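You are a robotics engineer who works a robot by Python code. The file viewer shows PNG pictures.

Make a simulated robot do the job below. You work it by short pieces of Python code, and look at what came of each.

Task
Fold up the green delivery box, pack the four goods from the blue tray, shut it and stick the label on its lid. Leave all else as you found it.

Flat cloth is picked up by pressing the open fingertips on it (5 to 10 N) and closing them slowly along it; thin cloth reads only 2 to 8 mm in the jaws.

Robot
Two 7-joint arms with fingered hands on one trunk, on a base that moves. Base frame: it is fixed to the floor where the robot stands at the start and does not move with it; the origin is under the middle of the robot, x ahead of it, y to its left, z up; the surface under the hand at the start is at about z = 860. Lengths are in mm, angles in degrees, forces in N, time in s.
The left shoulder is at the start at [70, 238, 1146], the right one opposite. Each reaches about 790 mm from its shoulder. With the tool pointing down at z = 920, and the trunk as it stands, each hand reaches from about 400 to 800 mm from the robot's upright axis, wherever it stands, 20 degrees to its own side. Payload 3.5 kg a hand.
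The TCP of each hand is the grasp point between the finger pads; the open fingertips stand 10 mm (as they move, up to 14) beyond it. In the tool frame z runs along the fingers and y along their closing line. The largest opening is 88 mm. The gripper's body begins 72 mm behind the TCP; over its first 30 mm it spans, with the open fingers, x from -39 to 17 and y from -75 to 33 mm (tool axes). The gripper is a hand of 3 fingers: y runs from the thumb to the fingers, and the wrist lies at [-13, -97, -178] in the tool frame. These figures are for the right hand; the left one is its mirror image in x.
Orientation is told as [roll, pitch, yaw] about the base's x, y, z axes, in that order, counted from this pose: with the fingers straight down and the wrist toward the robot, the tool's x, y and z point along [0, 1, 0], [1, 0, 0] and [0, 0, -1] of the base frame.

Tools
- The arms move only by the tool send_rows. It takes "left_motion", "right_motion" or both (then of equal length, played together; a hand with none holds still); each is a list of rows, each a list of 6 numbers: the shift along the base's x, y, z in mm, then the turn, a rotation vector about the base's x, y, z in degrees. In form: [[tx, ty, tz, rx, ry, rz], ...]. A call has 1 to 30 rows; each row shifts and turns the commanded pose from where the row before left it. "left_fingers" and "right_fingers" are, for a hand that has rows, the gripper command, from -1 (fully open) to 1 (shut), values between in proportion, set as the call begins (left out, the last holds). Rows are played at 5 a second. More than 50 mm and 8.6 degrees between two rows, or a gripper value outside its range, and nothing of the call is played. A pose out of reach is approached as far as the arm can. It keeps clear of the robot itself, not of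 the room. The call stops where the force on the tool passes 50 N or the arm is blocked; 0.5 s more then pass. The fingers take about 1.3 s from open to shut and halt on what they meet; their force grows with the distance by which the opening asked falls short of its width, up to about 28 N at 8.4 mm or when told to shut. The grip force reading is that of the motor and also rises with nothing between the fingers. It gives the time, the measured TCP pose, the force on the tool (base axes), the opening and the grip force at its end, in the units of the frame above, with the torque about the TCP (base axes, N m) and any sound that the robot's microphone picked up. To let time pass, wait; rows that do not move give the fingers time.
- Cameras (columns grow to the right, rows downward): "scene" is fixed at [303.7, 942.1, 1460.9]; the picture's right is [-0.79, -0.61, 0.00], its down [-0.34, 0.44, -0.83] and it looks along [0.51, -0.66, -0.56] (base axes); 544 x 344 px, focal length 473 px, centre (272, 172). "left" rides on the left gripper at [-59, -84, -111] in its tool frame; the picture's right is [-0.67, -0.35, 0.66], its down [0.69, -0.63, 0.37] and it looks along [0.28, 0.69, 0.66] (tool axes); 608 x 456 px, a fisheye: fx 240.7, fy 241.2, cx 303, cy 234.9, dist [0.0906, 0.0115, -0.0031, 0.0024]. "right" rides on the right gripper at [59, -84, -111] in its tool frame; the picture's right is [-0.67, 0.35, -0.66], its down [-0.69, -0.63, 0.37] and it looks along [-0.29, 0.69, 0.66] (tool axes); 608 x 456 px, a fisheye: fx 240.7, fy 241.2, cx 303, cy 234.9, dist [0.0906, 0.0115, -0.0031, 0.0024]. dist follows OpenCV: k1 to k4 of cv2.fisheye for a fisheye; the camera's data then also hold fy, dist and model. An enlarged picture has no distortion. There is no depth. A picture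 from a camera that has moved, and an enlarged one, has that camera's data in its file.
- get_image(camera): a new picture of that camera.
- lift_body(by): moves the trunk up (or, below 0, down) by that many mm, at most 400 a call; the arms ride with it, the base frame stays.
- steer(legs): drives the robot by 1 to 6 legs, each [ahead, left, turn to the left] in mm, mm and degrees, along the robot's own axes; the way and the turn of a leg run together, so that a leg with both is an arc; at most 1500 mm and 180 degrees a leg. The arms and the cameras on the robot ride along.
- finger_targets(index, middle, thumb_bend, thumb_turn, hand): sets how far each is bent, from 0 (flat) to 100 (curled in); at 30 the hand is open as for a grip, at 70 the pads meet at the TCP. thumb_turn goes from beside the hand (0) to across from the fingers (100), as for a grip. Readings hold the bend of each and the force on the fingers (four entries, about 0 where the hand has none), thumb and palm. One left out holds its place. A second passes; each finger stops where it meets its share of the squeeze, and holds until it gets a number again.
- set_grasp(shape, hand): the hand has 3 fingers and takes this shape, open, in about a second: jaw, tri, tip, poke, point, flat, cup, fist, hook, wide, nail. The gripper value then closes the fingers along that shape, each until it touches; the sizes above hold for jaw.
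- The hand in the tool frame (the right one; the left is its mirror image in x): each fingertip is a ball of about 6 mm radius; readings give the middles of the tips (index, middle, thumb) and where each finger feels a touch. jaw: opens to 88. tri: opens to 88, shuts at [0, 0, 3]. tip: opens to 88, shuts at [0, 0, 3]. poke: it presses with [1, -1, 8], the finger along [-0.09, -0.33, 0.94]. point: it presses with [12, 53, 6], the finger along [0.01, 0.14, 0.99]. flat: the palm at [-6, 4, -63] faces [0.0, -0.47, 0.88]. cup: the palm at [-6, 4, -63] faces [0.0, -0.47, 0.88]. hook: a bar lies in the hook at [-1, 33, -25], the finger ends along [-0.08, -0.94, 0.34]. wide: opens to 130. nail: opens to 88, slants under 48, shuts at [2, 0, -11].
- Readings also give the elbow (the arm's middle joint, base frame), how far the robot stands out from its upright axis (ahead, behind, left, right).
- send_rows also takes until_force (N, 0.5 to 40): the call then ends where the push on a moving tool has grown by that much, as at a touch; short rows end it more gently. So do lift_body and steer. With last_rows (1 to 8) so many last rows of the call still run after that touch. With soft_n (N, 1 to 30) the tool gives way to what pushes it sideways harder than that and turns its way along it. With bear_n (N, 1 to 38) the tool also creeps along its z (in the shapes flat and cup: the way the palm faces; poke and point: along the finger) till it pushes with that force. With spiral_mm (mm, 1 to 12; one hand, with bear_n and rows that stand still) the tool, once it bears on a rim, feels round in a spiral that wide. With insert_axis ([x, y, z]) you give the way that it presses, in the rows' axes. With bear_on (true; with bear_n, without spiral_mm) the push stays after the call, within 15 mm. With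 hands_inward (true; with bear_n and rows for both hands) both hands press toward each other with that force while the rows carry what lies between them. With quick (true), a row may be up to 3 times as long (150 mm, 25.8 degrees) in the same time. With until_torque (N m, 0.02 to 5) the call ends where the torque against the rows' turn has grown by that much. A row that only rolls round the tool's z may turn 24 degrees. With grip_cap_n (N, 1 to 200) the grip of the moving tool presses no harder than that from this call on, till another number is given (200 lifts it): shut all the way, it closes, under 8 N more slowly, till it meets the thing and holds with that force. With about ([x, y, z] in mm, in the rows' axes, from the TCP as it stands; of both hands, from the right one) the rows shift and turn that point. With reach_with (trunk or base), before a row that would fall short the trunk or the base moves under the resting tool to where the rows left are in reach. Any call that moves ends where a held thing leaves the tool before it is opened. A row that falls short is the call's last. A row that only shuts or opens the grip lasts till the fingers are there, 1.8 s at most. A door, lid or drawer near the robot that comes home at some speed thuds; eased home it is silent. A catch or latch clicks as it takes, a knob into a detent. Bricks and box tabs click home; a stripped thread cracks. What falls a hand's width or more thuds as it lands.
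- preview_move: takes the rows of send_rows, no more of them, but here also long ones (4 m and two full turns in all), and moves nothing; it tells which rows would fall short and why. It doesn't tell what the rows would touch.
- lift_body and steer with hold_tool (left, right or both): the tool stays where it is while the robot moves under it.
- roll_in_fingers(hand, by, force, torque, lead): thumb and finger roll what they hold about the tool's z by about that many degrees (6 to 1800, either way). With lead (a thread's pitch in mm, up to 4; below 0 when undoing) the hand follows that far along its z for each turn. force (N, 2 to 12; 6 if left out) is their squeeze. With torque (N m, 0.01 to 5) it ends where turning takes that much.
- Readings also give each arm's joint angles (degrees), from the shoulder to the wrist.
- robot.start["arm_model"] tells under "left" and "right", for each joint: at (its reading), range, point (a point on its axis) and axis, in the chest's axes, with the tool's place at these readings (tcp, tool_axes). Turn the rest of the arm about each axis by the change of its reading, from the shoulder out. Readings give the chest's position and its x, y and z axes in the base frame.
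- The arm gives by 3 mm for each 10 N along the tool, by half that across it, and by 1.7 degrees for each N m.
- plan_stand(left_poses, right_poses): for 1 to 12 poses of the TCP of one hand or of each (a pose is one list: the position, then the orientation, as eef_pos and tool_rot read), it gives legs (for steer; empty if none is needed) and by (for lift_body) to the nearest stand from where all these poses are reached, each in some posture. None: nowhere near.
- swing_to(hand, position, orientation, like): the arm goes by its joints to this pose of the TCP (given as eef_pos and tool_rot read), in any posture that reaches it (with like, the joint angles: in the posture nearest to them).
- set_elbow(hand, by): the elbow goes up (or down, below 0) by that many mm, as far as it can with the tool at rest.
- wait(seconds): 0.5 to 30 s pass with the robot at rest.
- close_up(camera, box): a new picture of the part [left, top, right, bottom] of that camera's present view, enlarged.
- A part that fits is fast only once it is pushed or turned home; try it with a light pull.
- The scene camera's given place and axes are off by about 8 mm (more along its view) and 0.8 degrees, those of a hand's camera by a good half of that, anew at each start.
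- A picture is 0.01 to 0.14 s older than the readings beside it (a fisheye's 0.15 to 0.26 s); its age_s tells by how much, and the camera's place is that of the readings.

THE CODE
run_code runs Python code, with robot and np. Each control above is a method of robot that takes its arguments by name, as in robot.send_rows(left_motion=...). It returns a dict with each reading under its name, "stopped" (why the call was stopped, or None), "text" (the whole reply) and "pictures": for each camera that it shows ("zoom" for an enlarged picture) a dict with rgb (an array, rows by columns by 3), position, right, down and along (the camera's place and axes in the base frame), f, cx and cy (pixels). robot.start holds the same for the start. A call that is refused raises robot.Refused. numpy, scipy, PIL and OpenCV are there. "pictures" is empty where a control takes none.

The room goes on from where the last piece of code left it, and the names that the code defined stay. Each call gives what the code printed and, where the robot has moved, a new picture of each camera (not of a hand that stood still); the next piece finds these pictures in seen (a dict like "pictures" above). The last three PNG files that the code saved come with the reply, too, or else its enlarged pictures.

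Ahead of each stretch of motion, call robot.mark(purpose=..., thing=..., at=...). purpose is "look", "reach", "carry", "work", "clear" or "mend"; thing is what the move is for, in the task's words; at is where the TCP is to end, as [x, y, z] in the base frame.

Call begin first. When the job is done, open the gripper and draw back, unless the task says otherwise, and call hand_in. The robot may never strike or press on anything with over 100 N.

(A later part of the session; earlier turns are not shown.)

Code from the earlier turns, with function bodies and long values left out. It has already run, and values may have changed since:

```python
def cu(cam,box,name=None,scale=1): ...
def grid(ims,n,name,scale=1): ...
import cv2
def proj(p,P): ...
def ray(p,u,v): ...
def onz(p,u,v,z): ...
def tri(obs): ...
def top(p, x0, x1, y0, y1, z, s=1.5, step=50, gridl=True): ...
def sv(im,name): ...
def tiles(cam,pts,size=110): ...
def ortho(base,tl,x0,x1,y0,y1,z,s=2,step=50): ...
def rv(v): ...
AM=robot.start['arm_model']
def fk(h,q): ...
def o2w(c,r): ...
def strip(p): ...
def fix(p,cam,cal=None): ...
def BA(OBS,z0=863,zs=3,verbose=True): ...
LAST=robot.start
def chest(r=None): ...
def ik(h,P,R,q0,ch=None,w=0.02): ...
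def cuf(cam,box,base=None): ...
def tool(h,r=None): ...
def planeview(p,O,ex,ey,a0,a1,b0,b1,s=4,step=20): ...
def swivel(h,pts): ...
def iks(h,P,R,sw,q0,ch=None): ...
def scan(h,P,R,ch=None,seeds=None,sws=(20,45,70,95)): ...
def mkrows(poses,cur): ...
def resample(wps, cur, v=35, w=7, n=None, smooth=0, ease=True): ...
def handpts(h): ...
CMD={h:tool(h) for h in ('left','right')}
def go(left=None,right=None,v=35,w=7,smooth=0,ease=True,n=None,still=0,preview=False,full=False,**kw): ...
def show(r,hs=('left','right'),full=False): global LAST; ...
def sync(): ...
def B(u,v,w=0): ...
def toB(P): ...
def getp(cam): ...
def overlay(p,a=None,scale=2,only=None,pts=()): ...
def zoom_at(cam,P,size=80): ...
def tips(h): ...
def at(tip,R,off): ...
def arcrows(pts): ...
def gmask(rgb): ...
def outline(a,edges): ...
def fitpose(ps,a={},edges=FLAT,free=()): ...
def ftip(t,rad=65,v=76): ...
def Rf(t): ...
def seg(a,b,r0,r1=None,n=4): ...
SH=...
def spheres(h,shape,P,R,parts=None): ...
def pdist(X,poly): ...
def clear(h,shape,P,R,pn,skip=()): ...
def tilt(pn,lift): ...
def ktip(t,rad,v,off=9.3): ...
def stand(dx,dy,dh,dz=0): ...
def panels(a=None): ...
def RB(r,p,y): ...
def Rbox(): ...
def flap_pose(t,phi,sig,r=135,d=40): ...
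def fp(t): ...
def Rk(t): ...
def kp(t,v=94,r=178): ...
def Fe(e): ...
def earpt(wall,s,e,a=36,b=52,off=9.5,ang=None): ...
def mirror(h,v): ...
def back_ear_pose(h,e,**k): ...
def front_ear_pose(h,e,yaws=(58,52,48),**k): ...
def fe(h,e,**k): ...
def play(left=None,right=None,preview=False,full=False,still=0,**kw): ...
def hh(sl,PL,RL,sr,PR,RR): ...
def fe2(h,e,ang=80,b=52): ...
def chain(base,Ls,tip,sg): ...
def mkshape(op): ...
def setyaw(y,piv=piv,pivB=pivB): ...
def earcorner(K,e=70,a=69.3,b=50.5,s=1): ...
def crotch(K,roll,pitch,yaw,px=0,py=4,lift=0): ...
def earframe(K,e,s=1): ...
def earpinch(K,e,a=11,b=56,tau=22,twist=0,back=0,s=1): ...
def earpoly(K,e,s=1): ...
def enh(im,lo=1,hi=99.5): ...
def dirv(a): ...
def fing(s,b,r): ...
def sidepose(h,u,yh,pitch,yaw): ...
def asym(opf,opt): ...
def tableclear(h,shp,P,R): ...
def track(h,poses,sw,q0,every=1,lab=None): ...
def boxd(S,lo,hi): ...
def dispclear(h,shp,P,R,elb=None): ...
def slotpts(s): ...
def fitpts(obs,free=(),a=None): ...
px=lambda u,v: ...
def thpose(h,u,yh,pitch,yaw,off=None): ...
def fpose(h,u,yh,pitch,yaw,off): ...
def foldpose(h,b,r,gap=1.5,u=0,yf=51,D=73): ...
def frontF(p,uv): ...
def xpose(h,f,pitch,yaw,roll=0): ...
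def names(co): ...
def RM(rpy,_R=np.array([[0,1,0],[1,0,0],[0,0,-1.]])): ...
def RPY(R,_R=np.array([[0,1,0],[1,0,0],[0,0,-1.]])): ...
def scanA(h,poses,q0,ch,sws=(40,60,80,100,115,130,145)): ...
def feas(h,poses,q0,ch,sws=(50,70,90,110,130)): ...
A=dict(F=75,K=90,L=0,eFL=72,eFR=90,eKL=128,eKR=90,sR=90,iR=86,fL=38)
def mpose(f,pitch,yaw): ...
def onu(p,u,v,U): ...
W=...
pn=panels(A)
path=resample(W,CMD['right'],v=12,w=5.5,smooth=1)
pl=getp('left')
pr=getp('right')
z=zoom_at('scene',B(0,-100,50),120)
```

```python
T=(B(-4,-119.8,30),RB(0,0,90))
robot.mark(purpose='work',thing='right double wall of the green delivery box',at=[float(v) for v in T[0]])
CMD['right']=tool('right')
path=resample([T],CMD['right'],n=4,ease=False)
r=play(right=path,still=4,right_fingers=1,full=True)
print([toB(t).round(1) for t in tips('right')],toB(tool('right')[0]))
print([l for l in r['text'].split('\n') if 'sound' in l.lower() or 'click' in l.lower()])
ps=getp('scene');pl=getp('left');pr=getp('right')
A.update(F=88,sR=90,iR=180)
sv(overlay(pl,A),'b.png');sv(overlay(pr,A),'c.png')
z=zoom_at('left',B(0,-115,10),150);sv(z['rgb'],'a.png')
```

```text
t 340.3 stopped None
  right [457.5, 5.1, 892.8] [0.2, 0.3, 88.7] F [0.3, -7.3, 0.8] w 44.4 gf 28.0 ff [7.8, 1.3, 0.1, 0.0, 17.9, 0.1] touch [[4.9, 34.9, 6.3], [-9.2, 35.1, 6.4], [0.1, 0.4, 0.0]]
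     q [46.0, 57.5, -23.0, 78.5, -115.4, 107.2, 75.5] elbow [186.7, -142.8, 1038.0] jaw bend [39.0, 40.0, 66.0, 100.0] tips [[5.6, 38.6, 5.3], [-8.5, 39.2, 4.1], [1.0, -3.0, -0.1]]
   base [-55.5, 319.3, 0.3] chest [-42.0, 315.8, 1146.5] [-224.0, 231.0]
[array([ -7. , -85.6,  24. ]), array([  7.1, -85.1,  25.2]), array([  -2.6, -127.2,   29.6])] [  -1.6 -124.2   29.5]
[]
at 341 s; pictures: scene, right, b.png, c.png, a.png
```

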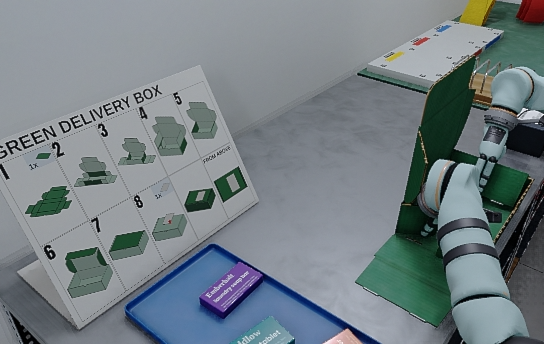

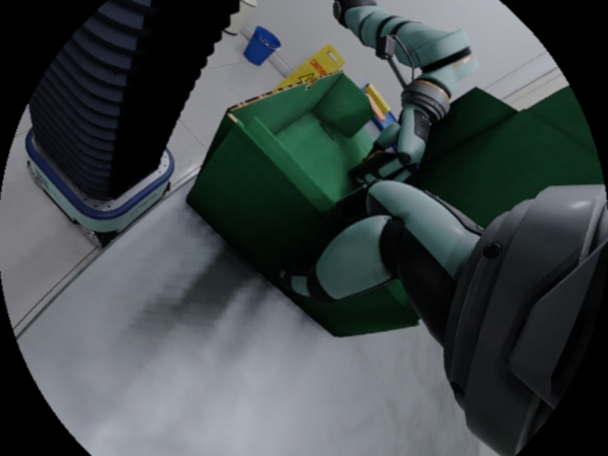

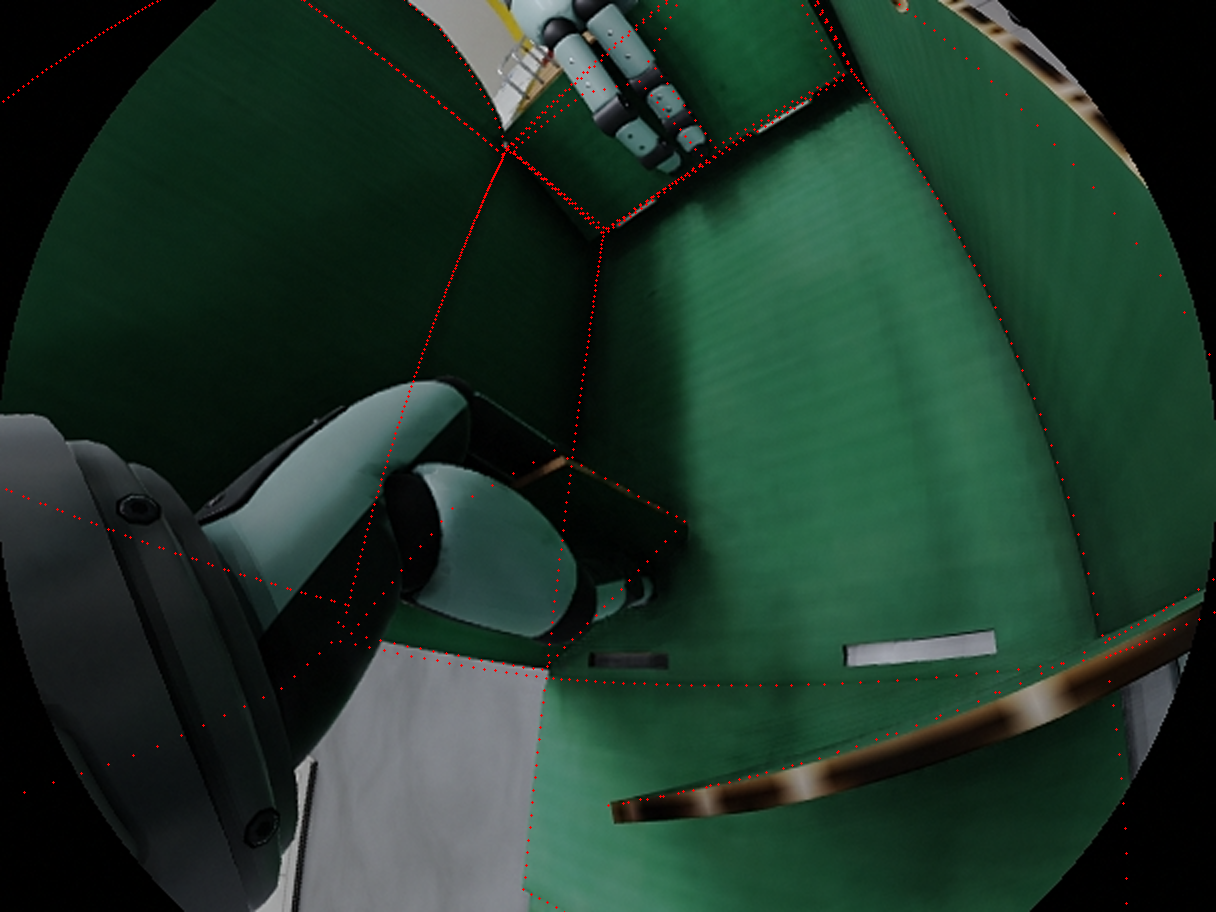

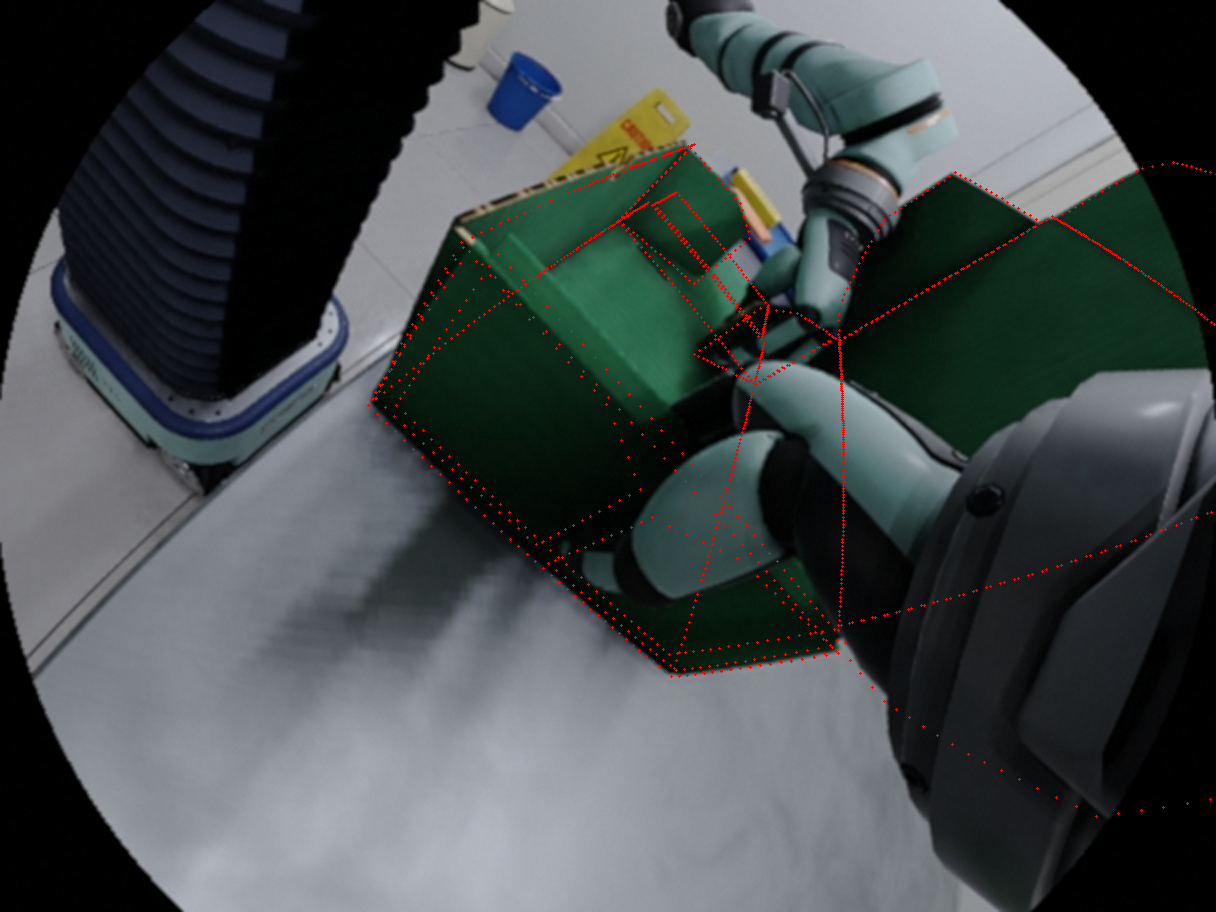

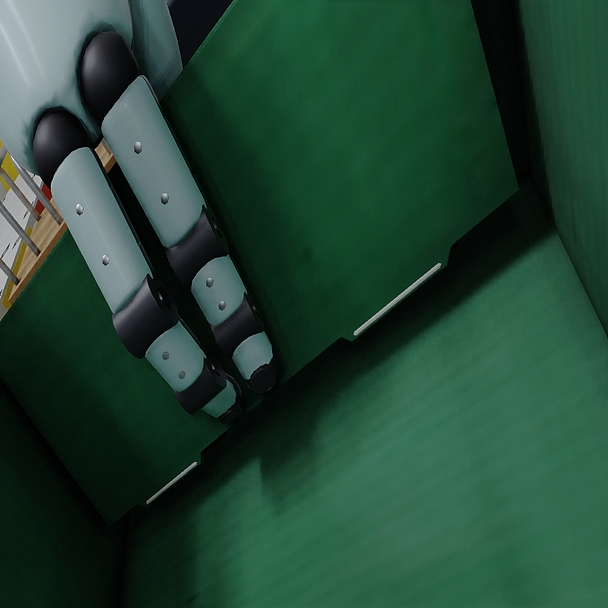

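```python
z1=zoom_at('right',B(-76,-120,75),60);z2=zoom_at('scene',B(-76,-120,70),45);z3=zoom_at('left',B(76,-115,70),60)
sv(z1['rgb'],'a.png');sv(z2['rgb'],'b.png');sv(z3['rgb'],'c.png')
print(LAST['left_ft_force'],LAST['left_eef_pos'])
```

```text
[0.8, 4.1, 14.8] [496.2, 218.6, 873.5]
at 341 s; pictures: a.png, b.png, c.png
```

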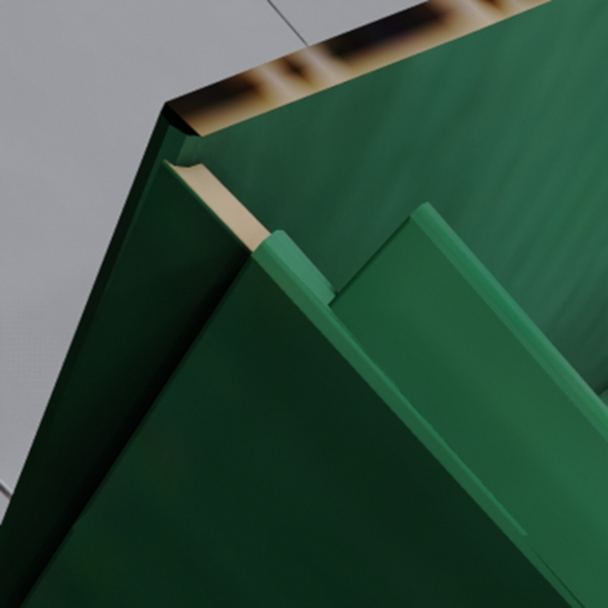

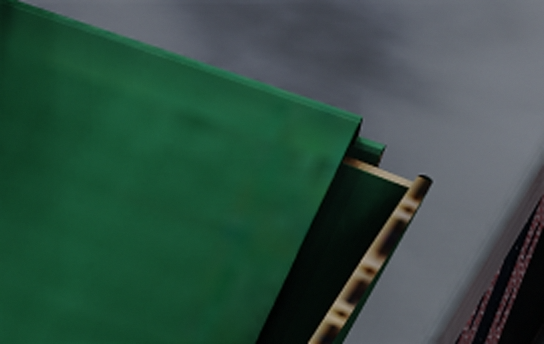

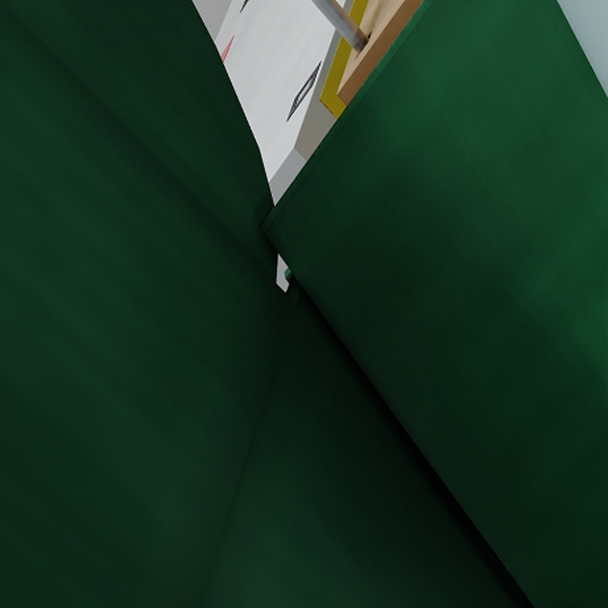

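```python
r=show(robot.finger_targets(index=70,middle=70,hand='right'),('left','right'),True)
print([toB(t).round(1) for t in tips('right')],toB(tool('right')[0]))
z1=zoom_at('right',B(-76,-120,75),60);z3=zoom_at('left',B(0,-115,10),150)
sv(z1['rgb'],'a.png');sv(z3['rgb'],'c.png')
```

```text
t 341.6 stopped None
  left [496.4, 218.9, 873.0] [1.8, -2.5, -57.9] F [0.4, 4.9, 15.1] w 0.0 gf 27.9 ff [17.5, 10.3, 0.0, 0.0, 34.3, 0.0] touch [[-4.5, 1.1, 2.2], [12.0, 0.5, 3.0], [1.2, -2.9, 2.8]]
     q [63.7, 9.6, -40.2, 73.8, 66.8, -78.6, 19.1] elbow [267.8, 532.9, 986.4] jaw bend [71.0, 70.0, 71.0, 100.0] tips [[-5.3, 4.6, 1.6], [11.8, 4.1, 2.5], [1.3, -5.8, 2.1]]
  right [457.4, 4.9, 893.0] [0.2, 0.3, 88.7] F [-1.9, -8.8, 0.4] w 19.3 gf 17.6 ff [7.3, 5.1, 0.0, 0.0, 22.7, 0.0] touch [[7.6, 29.1, 7.1], [-9.9, 28.4, 5.5], [2.2, 1.8, 0.0]]
     q [46.0, 57.5, -22.9, 78.5, -115.4, 107.2, 75.5] elbow [186.7, -142.8, 1038.0] fingers bend [44.0, 46.0, 74.0, 100.0] tips [[8.5, 31.3, 6.5], [-8.8, 32.2, 5.3], [2.2, -0.4, -0.5]]
   base [-55.5, 319.4, 0.3] chest [-42.1, 315.6, 1146.5] [-224.0, 231.0]
[array([-10.1, -93.1,  23.1]), array([  7.3, -92.3,  24.2]), array([  -3.9, -124.8,   30.2])] [  -1.7 -124.4   29.7]
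at 342 s; pictures: scene, right, a.png, c.png
```

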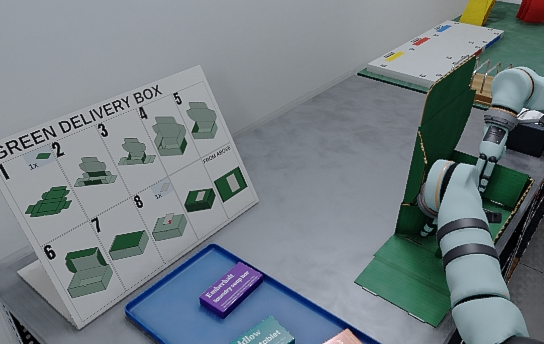

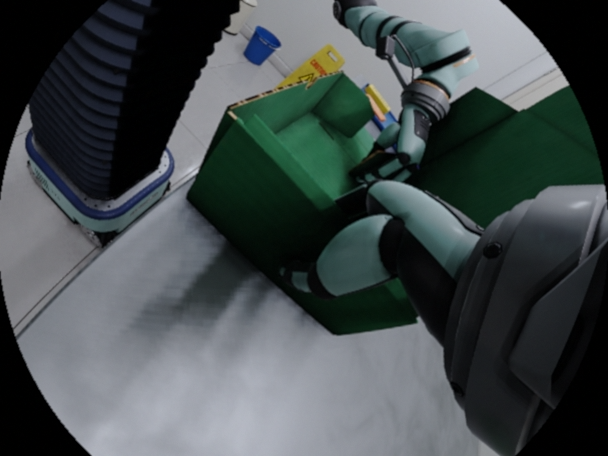

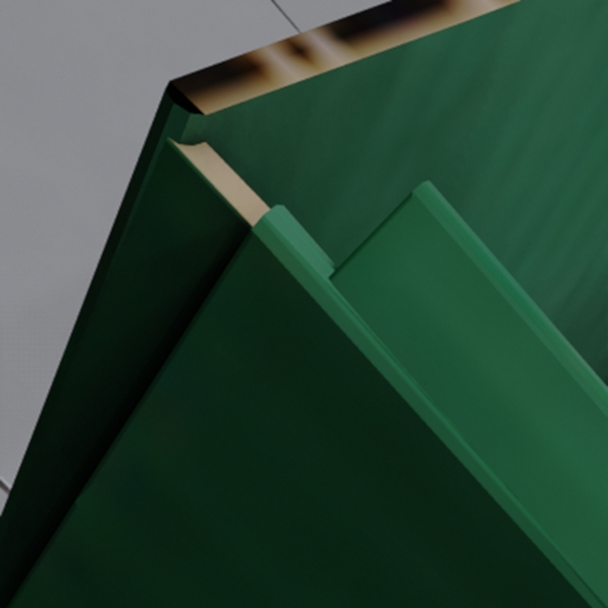

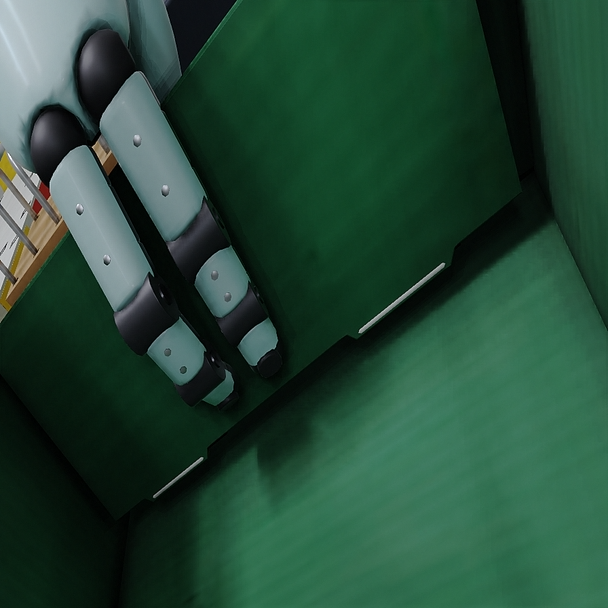

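```python
print('strip top',onu(z1,418,186,-76).round(1),onu(z1,430,182,-76).round(1),'strip bottom',onu(z1,332,277,-76).round(1))
print('outer top',onu(z1,252,226,-79.7).round(1),onu(z1,272,207,-79.7).round(1),onu(z1,282,207,-79.7).round(1),'outer edge low',onu(z1,25,592,-79.7).round(1))
def onv(p,u,v,V):
    w=ray(p,u,v);o=np.asarray(p['position']);n=Rbox()[:,1];t=((B(0,V,0)-o)@n)/(w@n);return toB(o+w*t)
print('front wall top',onv(z1,171,82,-120).round(1),onv(z1,204,114,-120).round(1),'ear top',onv(z1,168,140,-121).round(1),onv(z1,252,225,-121).round(1))
print('inner wall corners',onu(z3,521,192,-73.5).round(1),onu(z3,117,520,73.5).round(1),'tabs',onu(z3,445,264,-57).round(1),onu(z3,360,332,-28).round(1))
z4=zoom_at('right',B(76,-122,72),60);sv(z4['rgb'],'a.png')
z5=zoom_at('left',B(76,-115,70),60);sv(enh(z5['rgb']),'b.png')
z6=zoom_at('scene',B(-76,-120,70),45);sv(z6['rgb'],'c.png')
```

```text
strip top [ -76.  -120.    85.1] [ -76.  -118.6   84.9] strip bottom [ -76.  -123.5   80.1]
outer top [ -79.7 -125.5   80.1] [ -79.7 -124.6   81.1] [ -79.7 -123.3   80.6] outer edge low [ -79.7 -125.    49.5]
front wall top [ -88.1 -120.    78.3] [ -86.  -120.    78.5] ear top [ -86.5 -121.    76.5] [ -81.1 -121.    76.8]
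inner wall corners [-73.5 -58.9  28.9] [  73.5 -100.9    9.1] tabs [-57.  -81.1  16.2] [ -28.  -127.1   -6.2]
at 342 s; pictures: a.png, b.png, c.png
```

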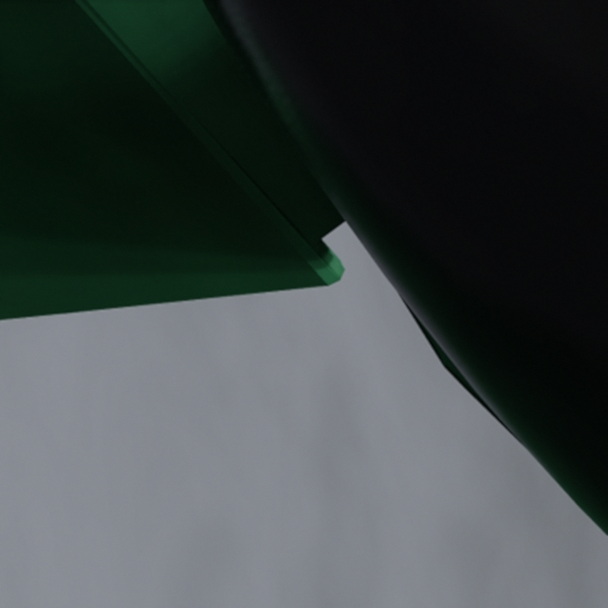

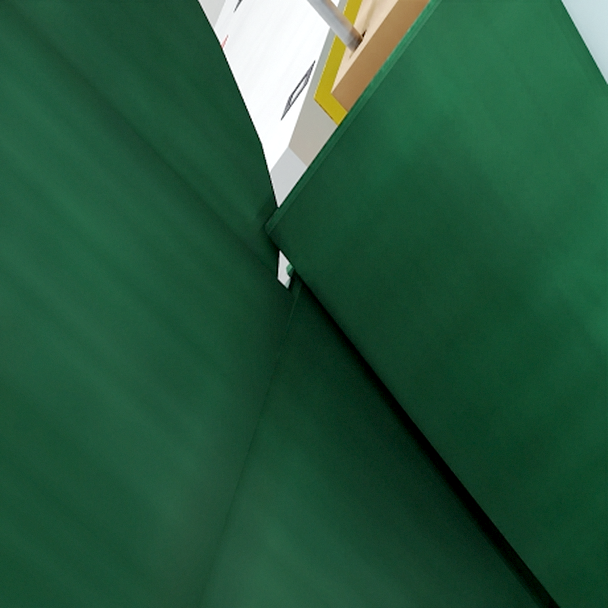

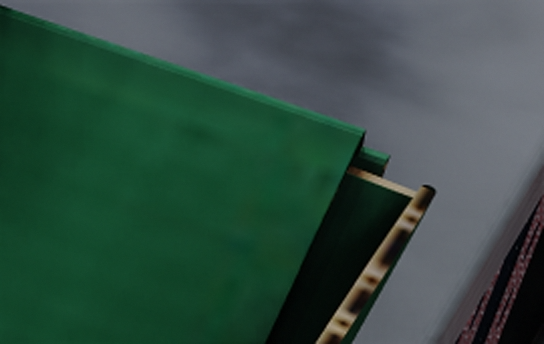

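```python
print(np.array(AM['left']['range']).tolist(),np.array(AM['right']['range']).tolist())
ql=np.array(LAST['left_joint angles']);qr=np.array(LAST['right_joint angles'])
def Bs(u,v,w): return B(u,v,w)+[-38,0,0]   # box after the pull to the table edge
RP=[tool('right'),(tool('right')[0]+[-38,0,0],tool('right')[1]),(Bs(0,110,12),RB(0,0,90)),(Bs(0,70,12),RB(0,0,90)),(Bs(0,-30,8),RB(0,-10,90)),(Bs(5,119,35),RB(0,0,90))]
TH=np.array([0,-50,1.])
def lth(u,f,p,y): return at(Bs(u,*f),RB(0,p,y),TH)
LP=[(B(-52,-119,90),RB(0,0,-90)),(B(-52,-119,90),RB(0,-12,-90))]
LP2=[lth(-61,(248,-10),-55,-36),lth(-61,(215,85),-55,-36),lth(-55,(131,124),-55,-45),lth(-50,(98,118),-45,-60),lth(-50,(76,90),-35,-70),(Bs(-52,119,90),RB(0,0,-90))]
for dx,dy in ((0,0),(0,-90),(0,-150),(0,-200),(50,-150),(50,-200)):
    ch=stand(dx,dy,0);print((dx,dy),'R',feas('right',RP,qr,ch),'L',feas('left',LP,ql,ch),feas('left',LP2,ql,ch,sws=(30,50,70,90,110)))
```

```text
[[-66.0, 170.0], [-23.0, 147.0], [-147.0, 147.0], [2.0, 144.0], [-164.0, 164.0], [-164.0, 164.0], [-172.0, 172.0]] [[-66.0, 170.0], [-23.0, 147.0], [-147.0, 147.0], [2.0, 144.0], [-164.0, 164.0], [-164.0, 164.0], [-172.0, 172.0]]
(0, 0) R [66, 56, 49, 48, 53, 49] L [-1, 14] [22, 11, 17, 28, 38, 46]
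(0, -90) R [58, 48, 43, 46, 49, 42] L [30, 36] [21, 8, 10, 20, 29, 37]
(0, -150) R [56, 45, 39, 41, 49, 39] L [42, 46] [24, 9, 8, 17, 25, 34]
(0, -200) R [56, 45, 37, 38, 50, 37] L [47, 51] [28, 12, 9, 17, 24, 33]
(50, -150) R [42, 33, 30, 33, 37, 32] L [45, 50] [-1, 1, -1, 7, 14, 22]
(50, -200) R [42, 33, 28, 29, 38, 30] L [47, 43] [21, 4, 0, 7, 13, 21]
at 342 s; pictures: none, as the robot has not moved
```

```python
A=dict(F=85,K=91,L=0,eFL=72,eFR=90,eKL=125,eKR=90,sR=90,iR=156,fL=38);pn=panels(A)
PL,RL=tool('left');print(toB(PL),RPY(RL))
WL=[(B(31,90,50),RL),(B(24,90,92),RB(0,-2,-62)),(B(-10,60,108),RB(0,0,-78)),(B(-50,-30,110),RB(0,0,-90)),(B(-52,-119,108),RB(0,0,-90)),(B(-52,-118,80),RB(0,0,-90))]
for P,R in resample(WL,(PL,RL),v=22,w=7): print(toB(P).round(),clear('left','o30' if toB(P)[1]>50 else 'o0',P,R,pn),hh('o0',P,R,'o30',*tool('right')))
print(SH.keys())
```

```text
[33.6 90.2  9.7] [  1.8  -2.5 -57.9]
[33. 90. 21.] {'idx': ('base', 11), 'mid': ('K', 10), 'th': ('base', 9), 'palm': ('eKL', 12), 'body': ('fL', -2)} 144
[31. 90. 42.] {'idx': ('eKL', 11), 'mid': ('K', 11), 'th': ('eKL', 16), 'palm': ('L', 17), 'body': ('fL', -1)} 145
[29. 90. 64.] {'idx': ('eKL', 9), 'mid': ('eKL', 10), 'th': ('eKL', 17), 'palm': ('L', 19), 'body': ('fL', -3)} 147
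[25. 90. 86.] {'idx': ('eKL', 18), 'mid': ('eKL', 15), 'th': ('eKL', 23), 'palm': ('L', 21), 'body': ('fL', -2)} 151
[14. 81. 97.] {'idx': ('eKL', 34), 'mid': ('eKL', 29), 'th': ('eKL', 33), 'palm': ('L', 32), 'body': ('fL', 8)} 143
[ -1.  68. 104.] {'idx': ('eKL', 50), 'mid': ('eKL', 45), 'th': ('eKL', 44), 'palm': ('L', 48), 'body': ('fL', 24)} 132
[-13.  52. 108.] {'idx': ('eKL', 67), 'mid': ('eKL', 61), 'th': ('eKL', 53), 'palm': ('L', 61), 'body': ('fL', 38)} 119
[-22.  33. 109.] {'idx': ('F', 60), 'mid': ('eKL', 68), 'th': ('F', 63), 'palm': ('L', 71), 'body': ('fL', 53)} 101
[-31.  13. 109.] {'idx': ('F', 52), 'mid': ('F', 64), 'th': ('F', 55), 'palm': ('L', 80), 'body': ('T', 61)} 82
[-40.  -7. 109.] {'idx': ('F', 45), 'mid': ('F', 56), 'th': ('F', 48), 'palm': ('L', 90), 'body': ('T', 67)} 66
[-49. -27. 110.] {'idx': ('F', 38), 'mid': ('F', 49), 'th': ('F', 42), 'palm': ('F', 98), 'body': ('T', 72)} 52
[-50. -49. 110.] {'idx': ('F', 36), 'mid': ('F', 47), 'th': ('F', 40), 'palm': ('F', 97), 'body': ('T', 73)} 36
[-51. -71. 109.] {'idx': ('F', 36), 'mid': ('iR', 40), 'th': ('F', 39), 'palm': ('iR', 94), 'body': ('T', 73)} 24
[-51. -92. 109.] {'idx': ('iR', 26), 'mid': ('iR', 26), 'th': ('iR', 34), 'palm': ('iR', 90), 'body': ('T', 74)} 19
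[ -52. -114.  108.] {'idx': ('iR', 21), 'mid': ('iR', 21), 'th': ('iR', 22), 'palm': ('iR', 91), 'body': ('T', 74)} 18
[ -52. -118.   91.] {'idx': ('sR', 5), 'mid': ('sR', 5), 'th': ('iR', 4), 'palm': ('iR', 74), 'body': ('T', 74)} 16
[ -52. -118.   80.] {'idx': ('sR', -5), 'mid': ('sR', -5), 'th': ('iR', -4), 'palm': ('iR', 63), 'body': ('T', 75)} 15
dict_keys(['flat', 'jaw', 'spread', 'jaw60', 'o0', 'o10', 'o20', 'o30', 'o40', 'o50', 'o60', 'o70', 'o80', 'o88', 'o100', 'o110', 'o130', 'asym'])
at 342 s; pictures: none, as the robot has not moved
```

```python
robot.mark(purpose='work',thing='right double wall of the green delivery box',at=[float(v) for v in tool('right')[0]+[0,2,0]])
r=show(robot.send_rows(right_motion=[[0,2,0,0,0,0],[0]*6,[0]*6],right_fingers=1,grip_cap_n=6),('left','right'),True);sync()
print([toB(t).round(1) for t in tips('right')],toB(tool('right')[0]))
z1=zoom_at('right',B(-76,-120,75),60);z3=zoom_at('left',B(0,-115,10),150)
sv(z1['rgb'],'a.png');sv(z3['rgb'],'c.png')
```

```text
t 342.4 stopped None
  left [496.4, 219.0, 872.8] [1.8, -2.5, -57.9] F [1.6, 2.2, 14.4] w 0.0 gf 27.5 ff [17.6, 10.6, 0.0, 0.0, 34.7, 0.0] touch [[-4.7, 0.8, 2.4], [12.5, 1.0, 3.5], [1.3, -3.2, 2.4]]
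     q [63.7, 9.4, -40.3, 73.7, 66.8, -78.5, 19.1] elbow [271.3, 529.6, 989.2] jaw bend [71.0, 70.0, 71.0, 100.0] tips [[-5.3, 4.6, 1.6], [11.8, 4.1, 2.5], [1.3, -5.8, 2.1]]
  right [456.6, 7.4, 893.1] [0.2, 0.3, 88.8] F [-0.9, -3.9, 0.9] w 36.0 gf 5.7 ff [0.0, 1.8, 0.1, 0.0, 5.3, 0.0] touch [None, [-9.7, 26.7, 5.1], [1.2, -3.7, 2.4]]
     q [46.0, 57.3, -22.9, 79.1, -115.5, 107.1, 76.2] elbow [188.8, -140.8, 1036.1] jaw bend [39.0, 47.0, 69.0, 100.0] tips [[4.7, 39.6, 5.6], [-9.2, 31.5, 4.4], [1.2, -6.9, 2.5]]
   base [-55.4, 319.4, 0.3] chest [-42.2, 315.8, 1145.5] [-224.0, 231.0]
[array([ -7.1, -82.3,  24. ]), array([  6.8, -90.5,  25.2]), array([  -3.8, -128.8,   27.3])] [  -2.5 -121.9   29.8]
at 342 s; pictures: scene, right, a.png, c.png
```

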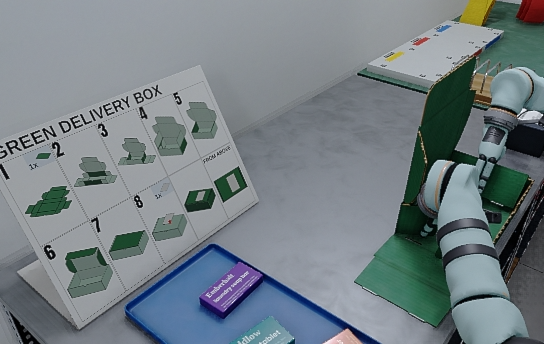

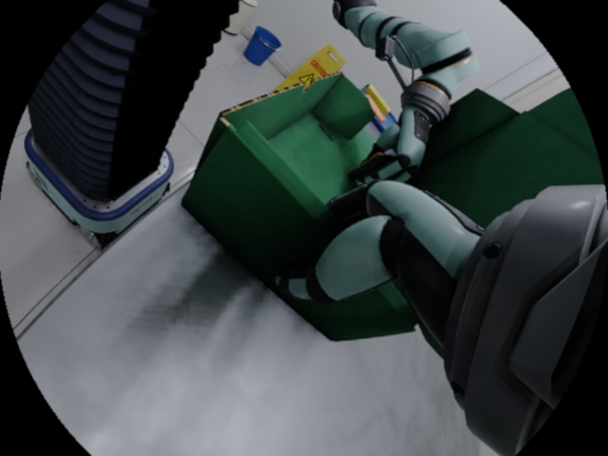

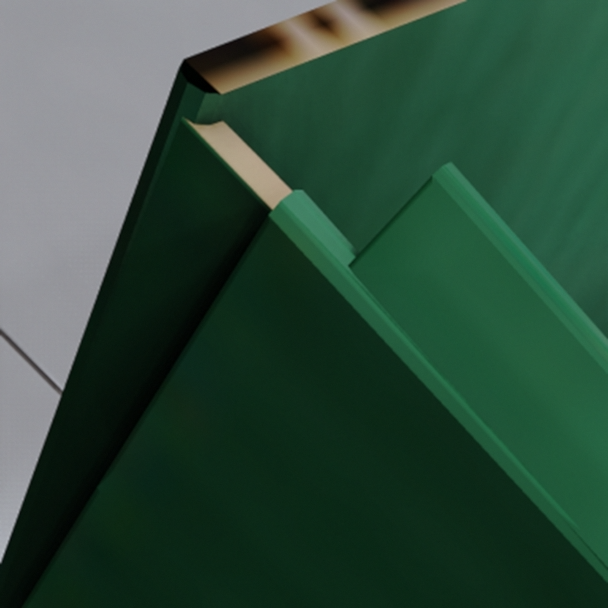

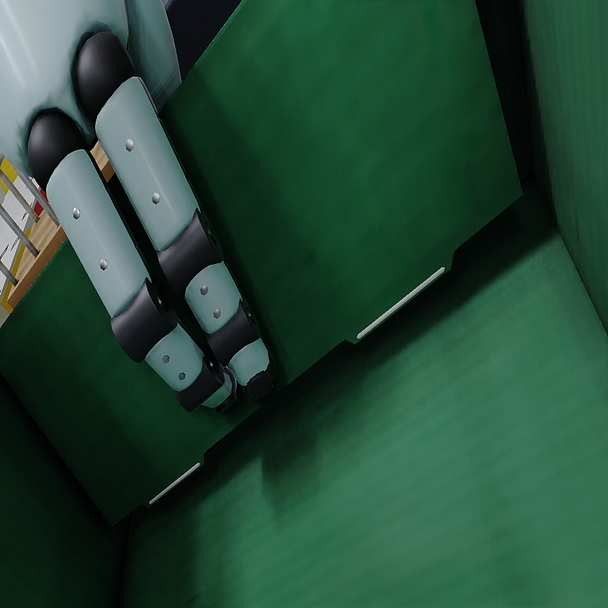

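```python
PL,RL=tool('left');CMD['left']=(PL-[0,0,5],RL)
WL=[(B(33,90,14),RL),(B(29,90,50),RL),(B(20,87,92),RB(0,-2,-62)),(B(-12,60,110),RB(0,0,-78))]
robot.mark(purpose='clear',thing='left back ear of the green delivery box',at=[float(v) for v in WL[-1][0]])
path=[(B(33.5,90,9),RL),(B(33,90,12),RL)]+resample(WL[1:],(B(33,90,12),RL),v=22,w=6,smooth=1)
r=play(left=path,left_fingers=0.4,full=True)
show(r,('right',))
print(toB(tool('left')[0]))
ps=getp('scene');pl=getp('left');pr=getp('right')
A.update(K=85,eKL=72)
sv(overlay(ps,A),'a.png');sv(overlay(pl,A),'b.png');sv(overlay(pr,A),'c.png')
```

```text
t 345.3 stopped None
  left [450.7, 189.8, 972.7] [-0.2, 0.3, -79.0] F [-1.5, -0.6, -0.3] w 29.2 gf 0.0 ff [0.0, 0.1, 0.0, 0.0, 0.0, 0.1] touch None
     q [78.5, 12.4, -43.0, 75.3, 95.6, -90.6, 13.4] elbow [303.6, 522.8, 1060.2] jaw bend [59.0, 58.0, 55.0, 100.0] tips [[-5.4, 19.3, 2.7], [8.8, 18.9, 2.6], [0.2, -20.9, 1.9]]
   base [-55.5, 319.4, 0.3] chest [-37.9, 316.1, 1145.3] [-224.0, 231.0]
t 345.3 stopped None
  right [457.1, 9.8, 892.9] [0.2, 0.3, 88.8] F [0.4, -1.0, -0.3] w 37.7 gf 6.1 ff [0.0, 2.9, 0.0, 0.1, 3.0, 0.0] touch [None, [-8.8, 29.5, 5.0], [2.2, 0.8, 0.8]]
[-11.6  60.3 109.4]
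at 345 s; pictures: scene, left, a.png, b.png, c.png
```

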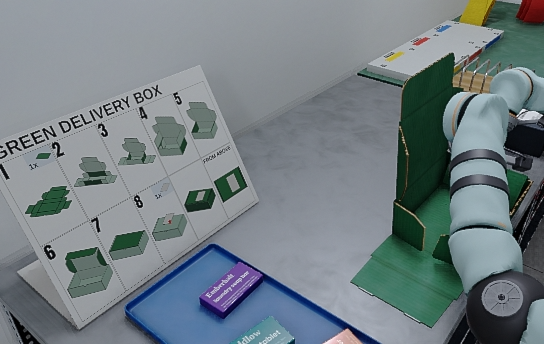

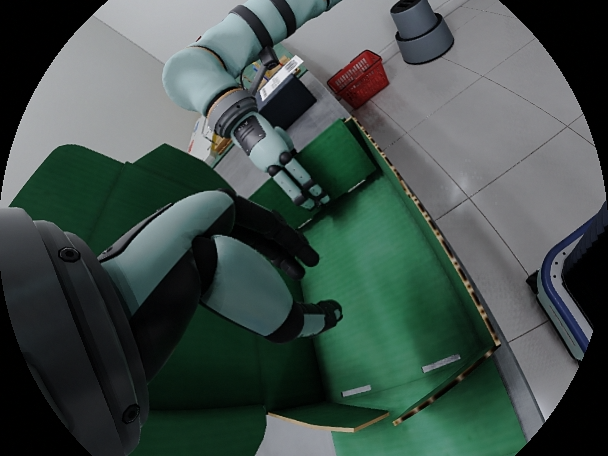

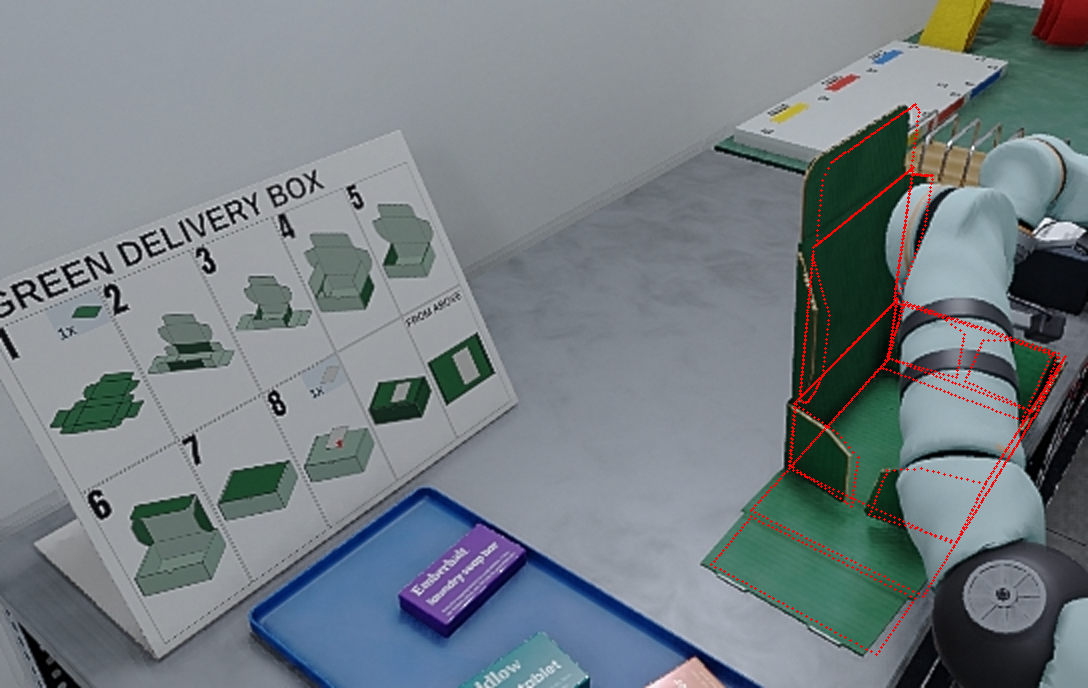

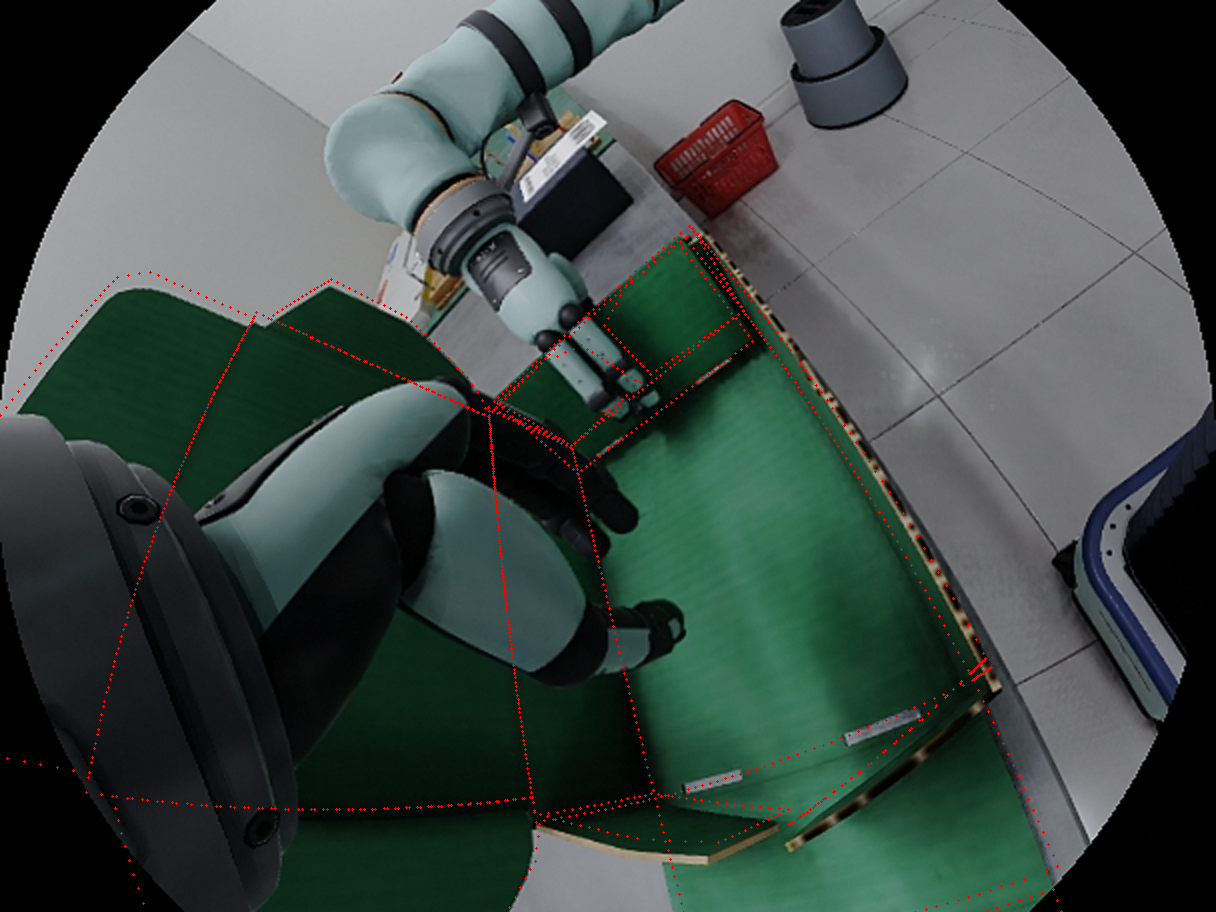

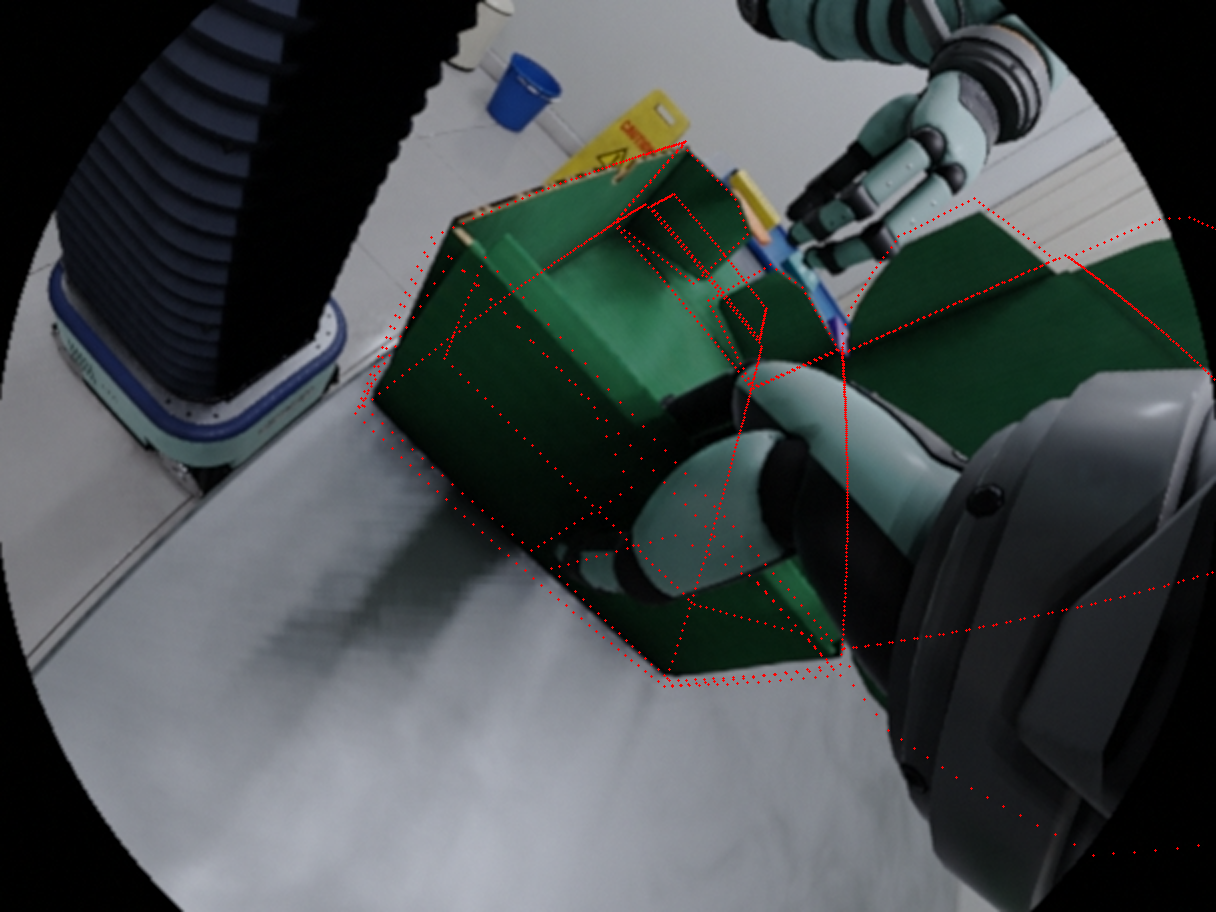

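```python
PL,RL=tool('left');print(hh('o30',PL+[0,-90,0],RL,'o30',*tool('right')))
robot.mark(purpose='reach',thing='top of the right double wall of the green delivery box',at=[float(v) for v in PL+[0,-90,0]])
r=show(robot.steer(legs=[[0,-90,0]],hold_tool='right'),('left','right'),True);sync()
ps=getp('scene');pl=getp('left');pr=getp('right')
sv(cv2.resize(ps['rgb'],None,fx=2,fy=2,interpolation=cv2.INTER_CUBIC),'a.png')
sv(cv2.resize(pl['rgb'],None,fx=2,fy=2,interpolation=cv2.INTER_CUBIC),'b.png')
sv(cv2.resize(pr['rgb'],None,fx=2,fy=2,interpolation=cv2.INTER_CUBIC),'c.png')
```

```text
26
t 347.6 stopped None
  left [450.8, 99.2, 971.2] [-0.2, 0.3, -79.0] F [-0.4, 0.0, 0.6] w 29.2 gf 0.0 ff [0.1, 0.0, 0.1, 0.0, 0.0, 0.1] touch None
     q [78.4, 12.4, -43.0, 75.4, 95.7, -90.6, 13.4] elbow [302.9, 431.4, 1060.5] jaw bend [59.0, 58.0, 55.0, 100.0] tips [[-5.4, 19.3, 2.7], [8.8, 18.9, 2.6], [0.2, -20.9, 1.9]]
  right [457.2, 10.2, 892.9] [0.4, 0.2, 88.9] F [0.3, -0.1, 0.1] w 37.2 gf 6.0 ff [0.0, 3.1, 0.0, 0.0, 2.6, 0.2] touch [None, [-9.0, 28.3, 5.6], [1.8, 1.7, 1.4]]
     q [48.6, 49.6, -25.5, 87.4, -120.4, 102.8, 91.2] elbow [207.5, -196.9, 1015.3] jaw bend [39.0, 45.0, 71.0, 100.0] tips [[4.7, 39.6, 5.6], [-9.7, 32.4, 4.1], [1.6, -3.0, 1.0]]
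   base [-56.3, 228.7, 0.1] chest [-39.0, 224.9, 1145.3] [-223.0, 232.0]
at 348 s; pictures: scene, left, a.png, b.png, c.png
```

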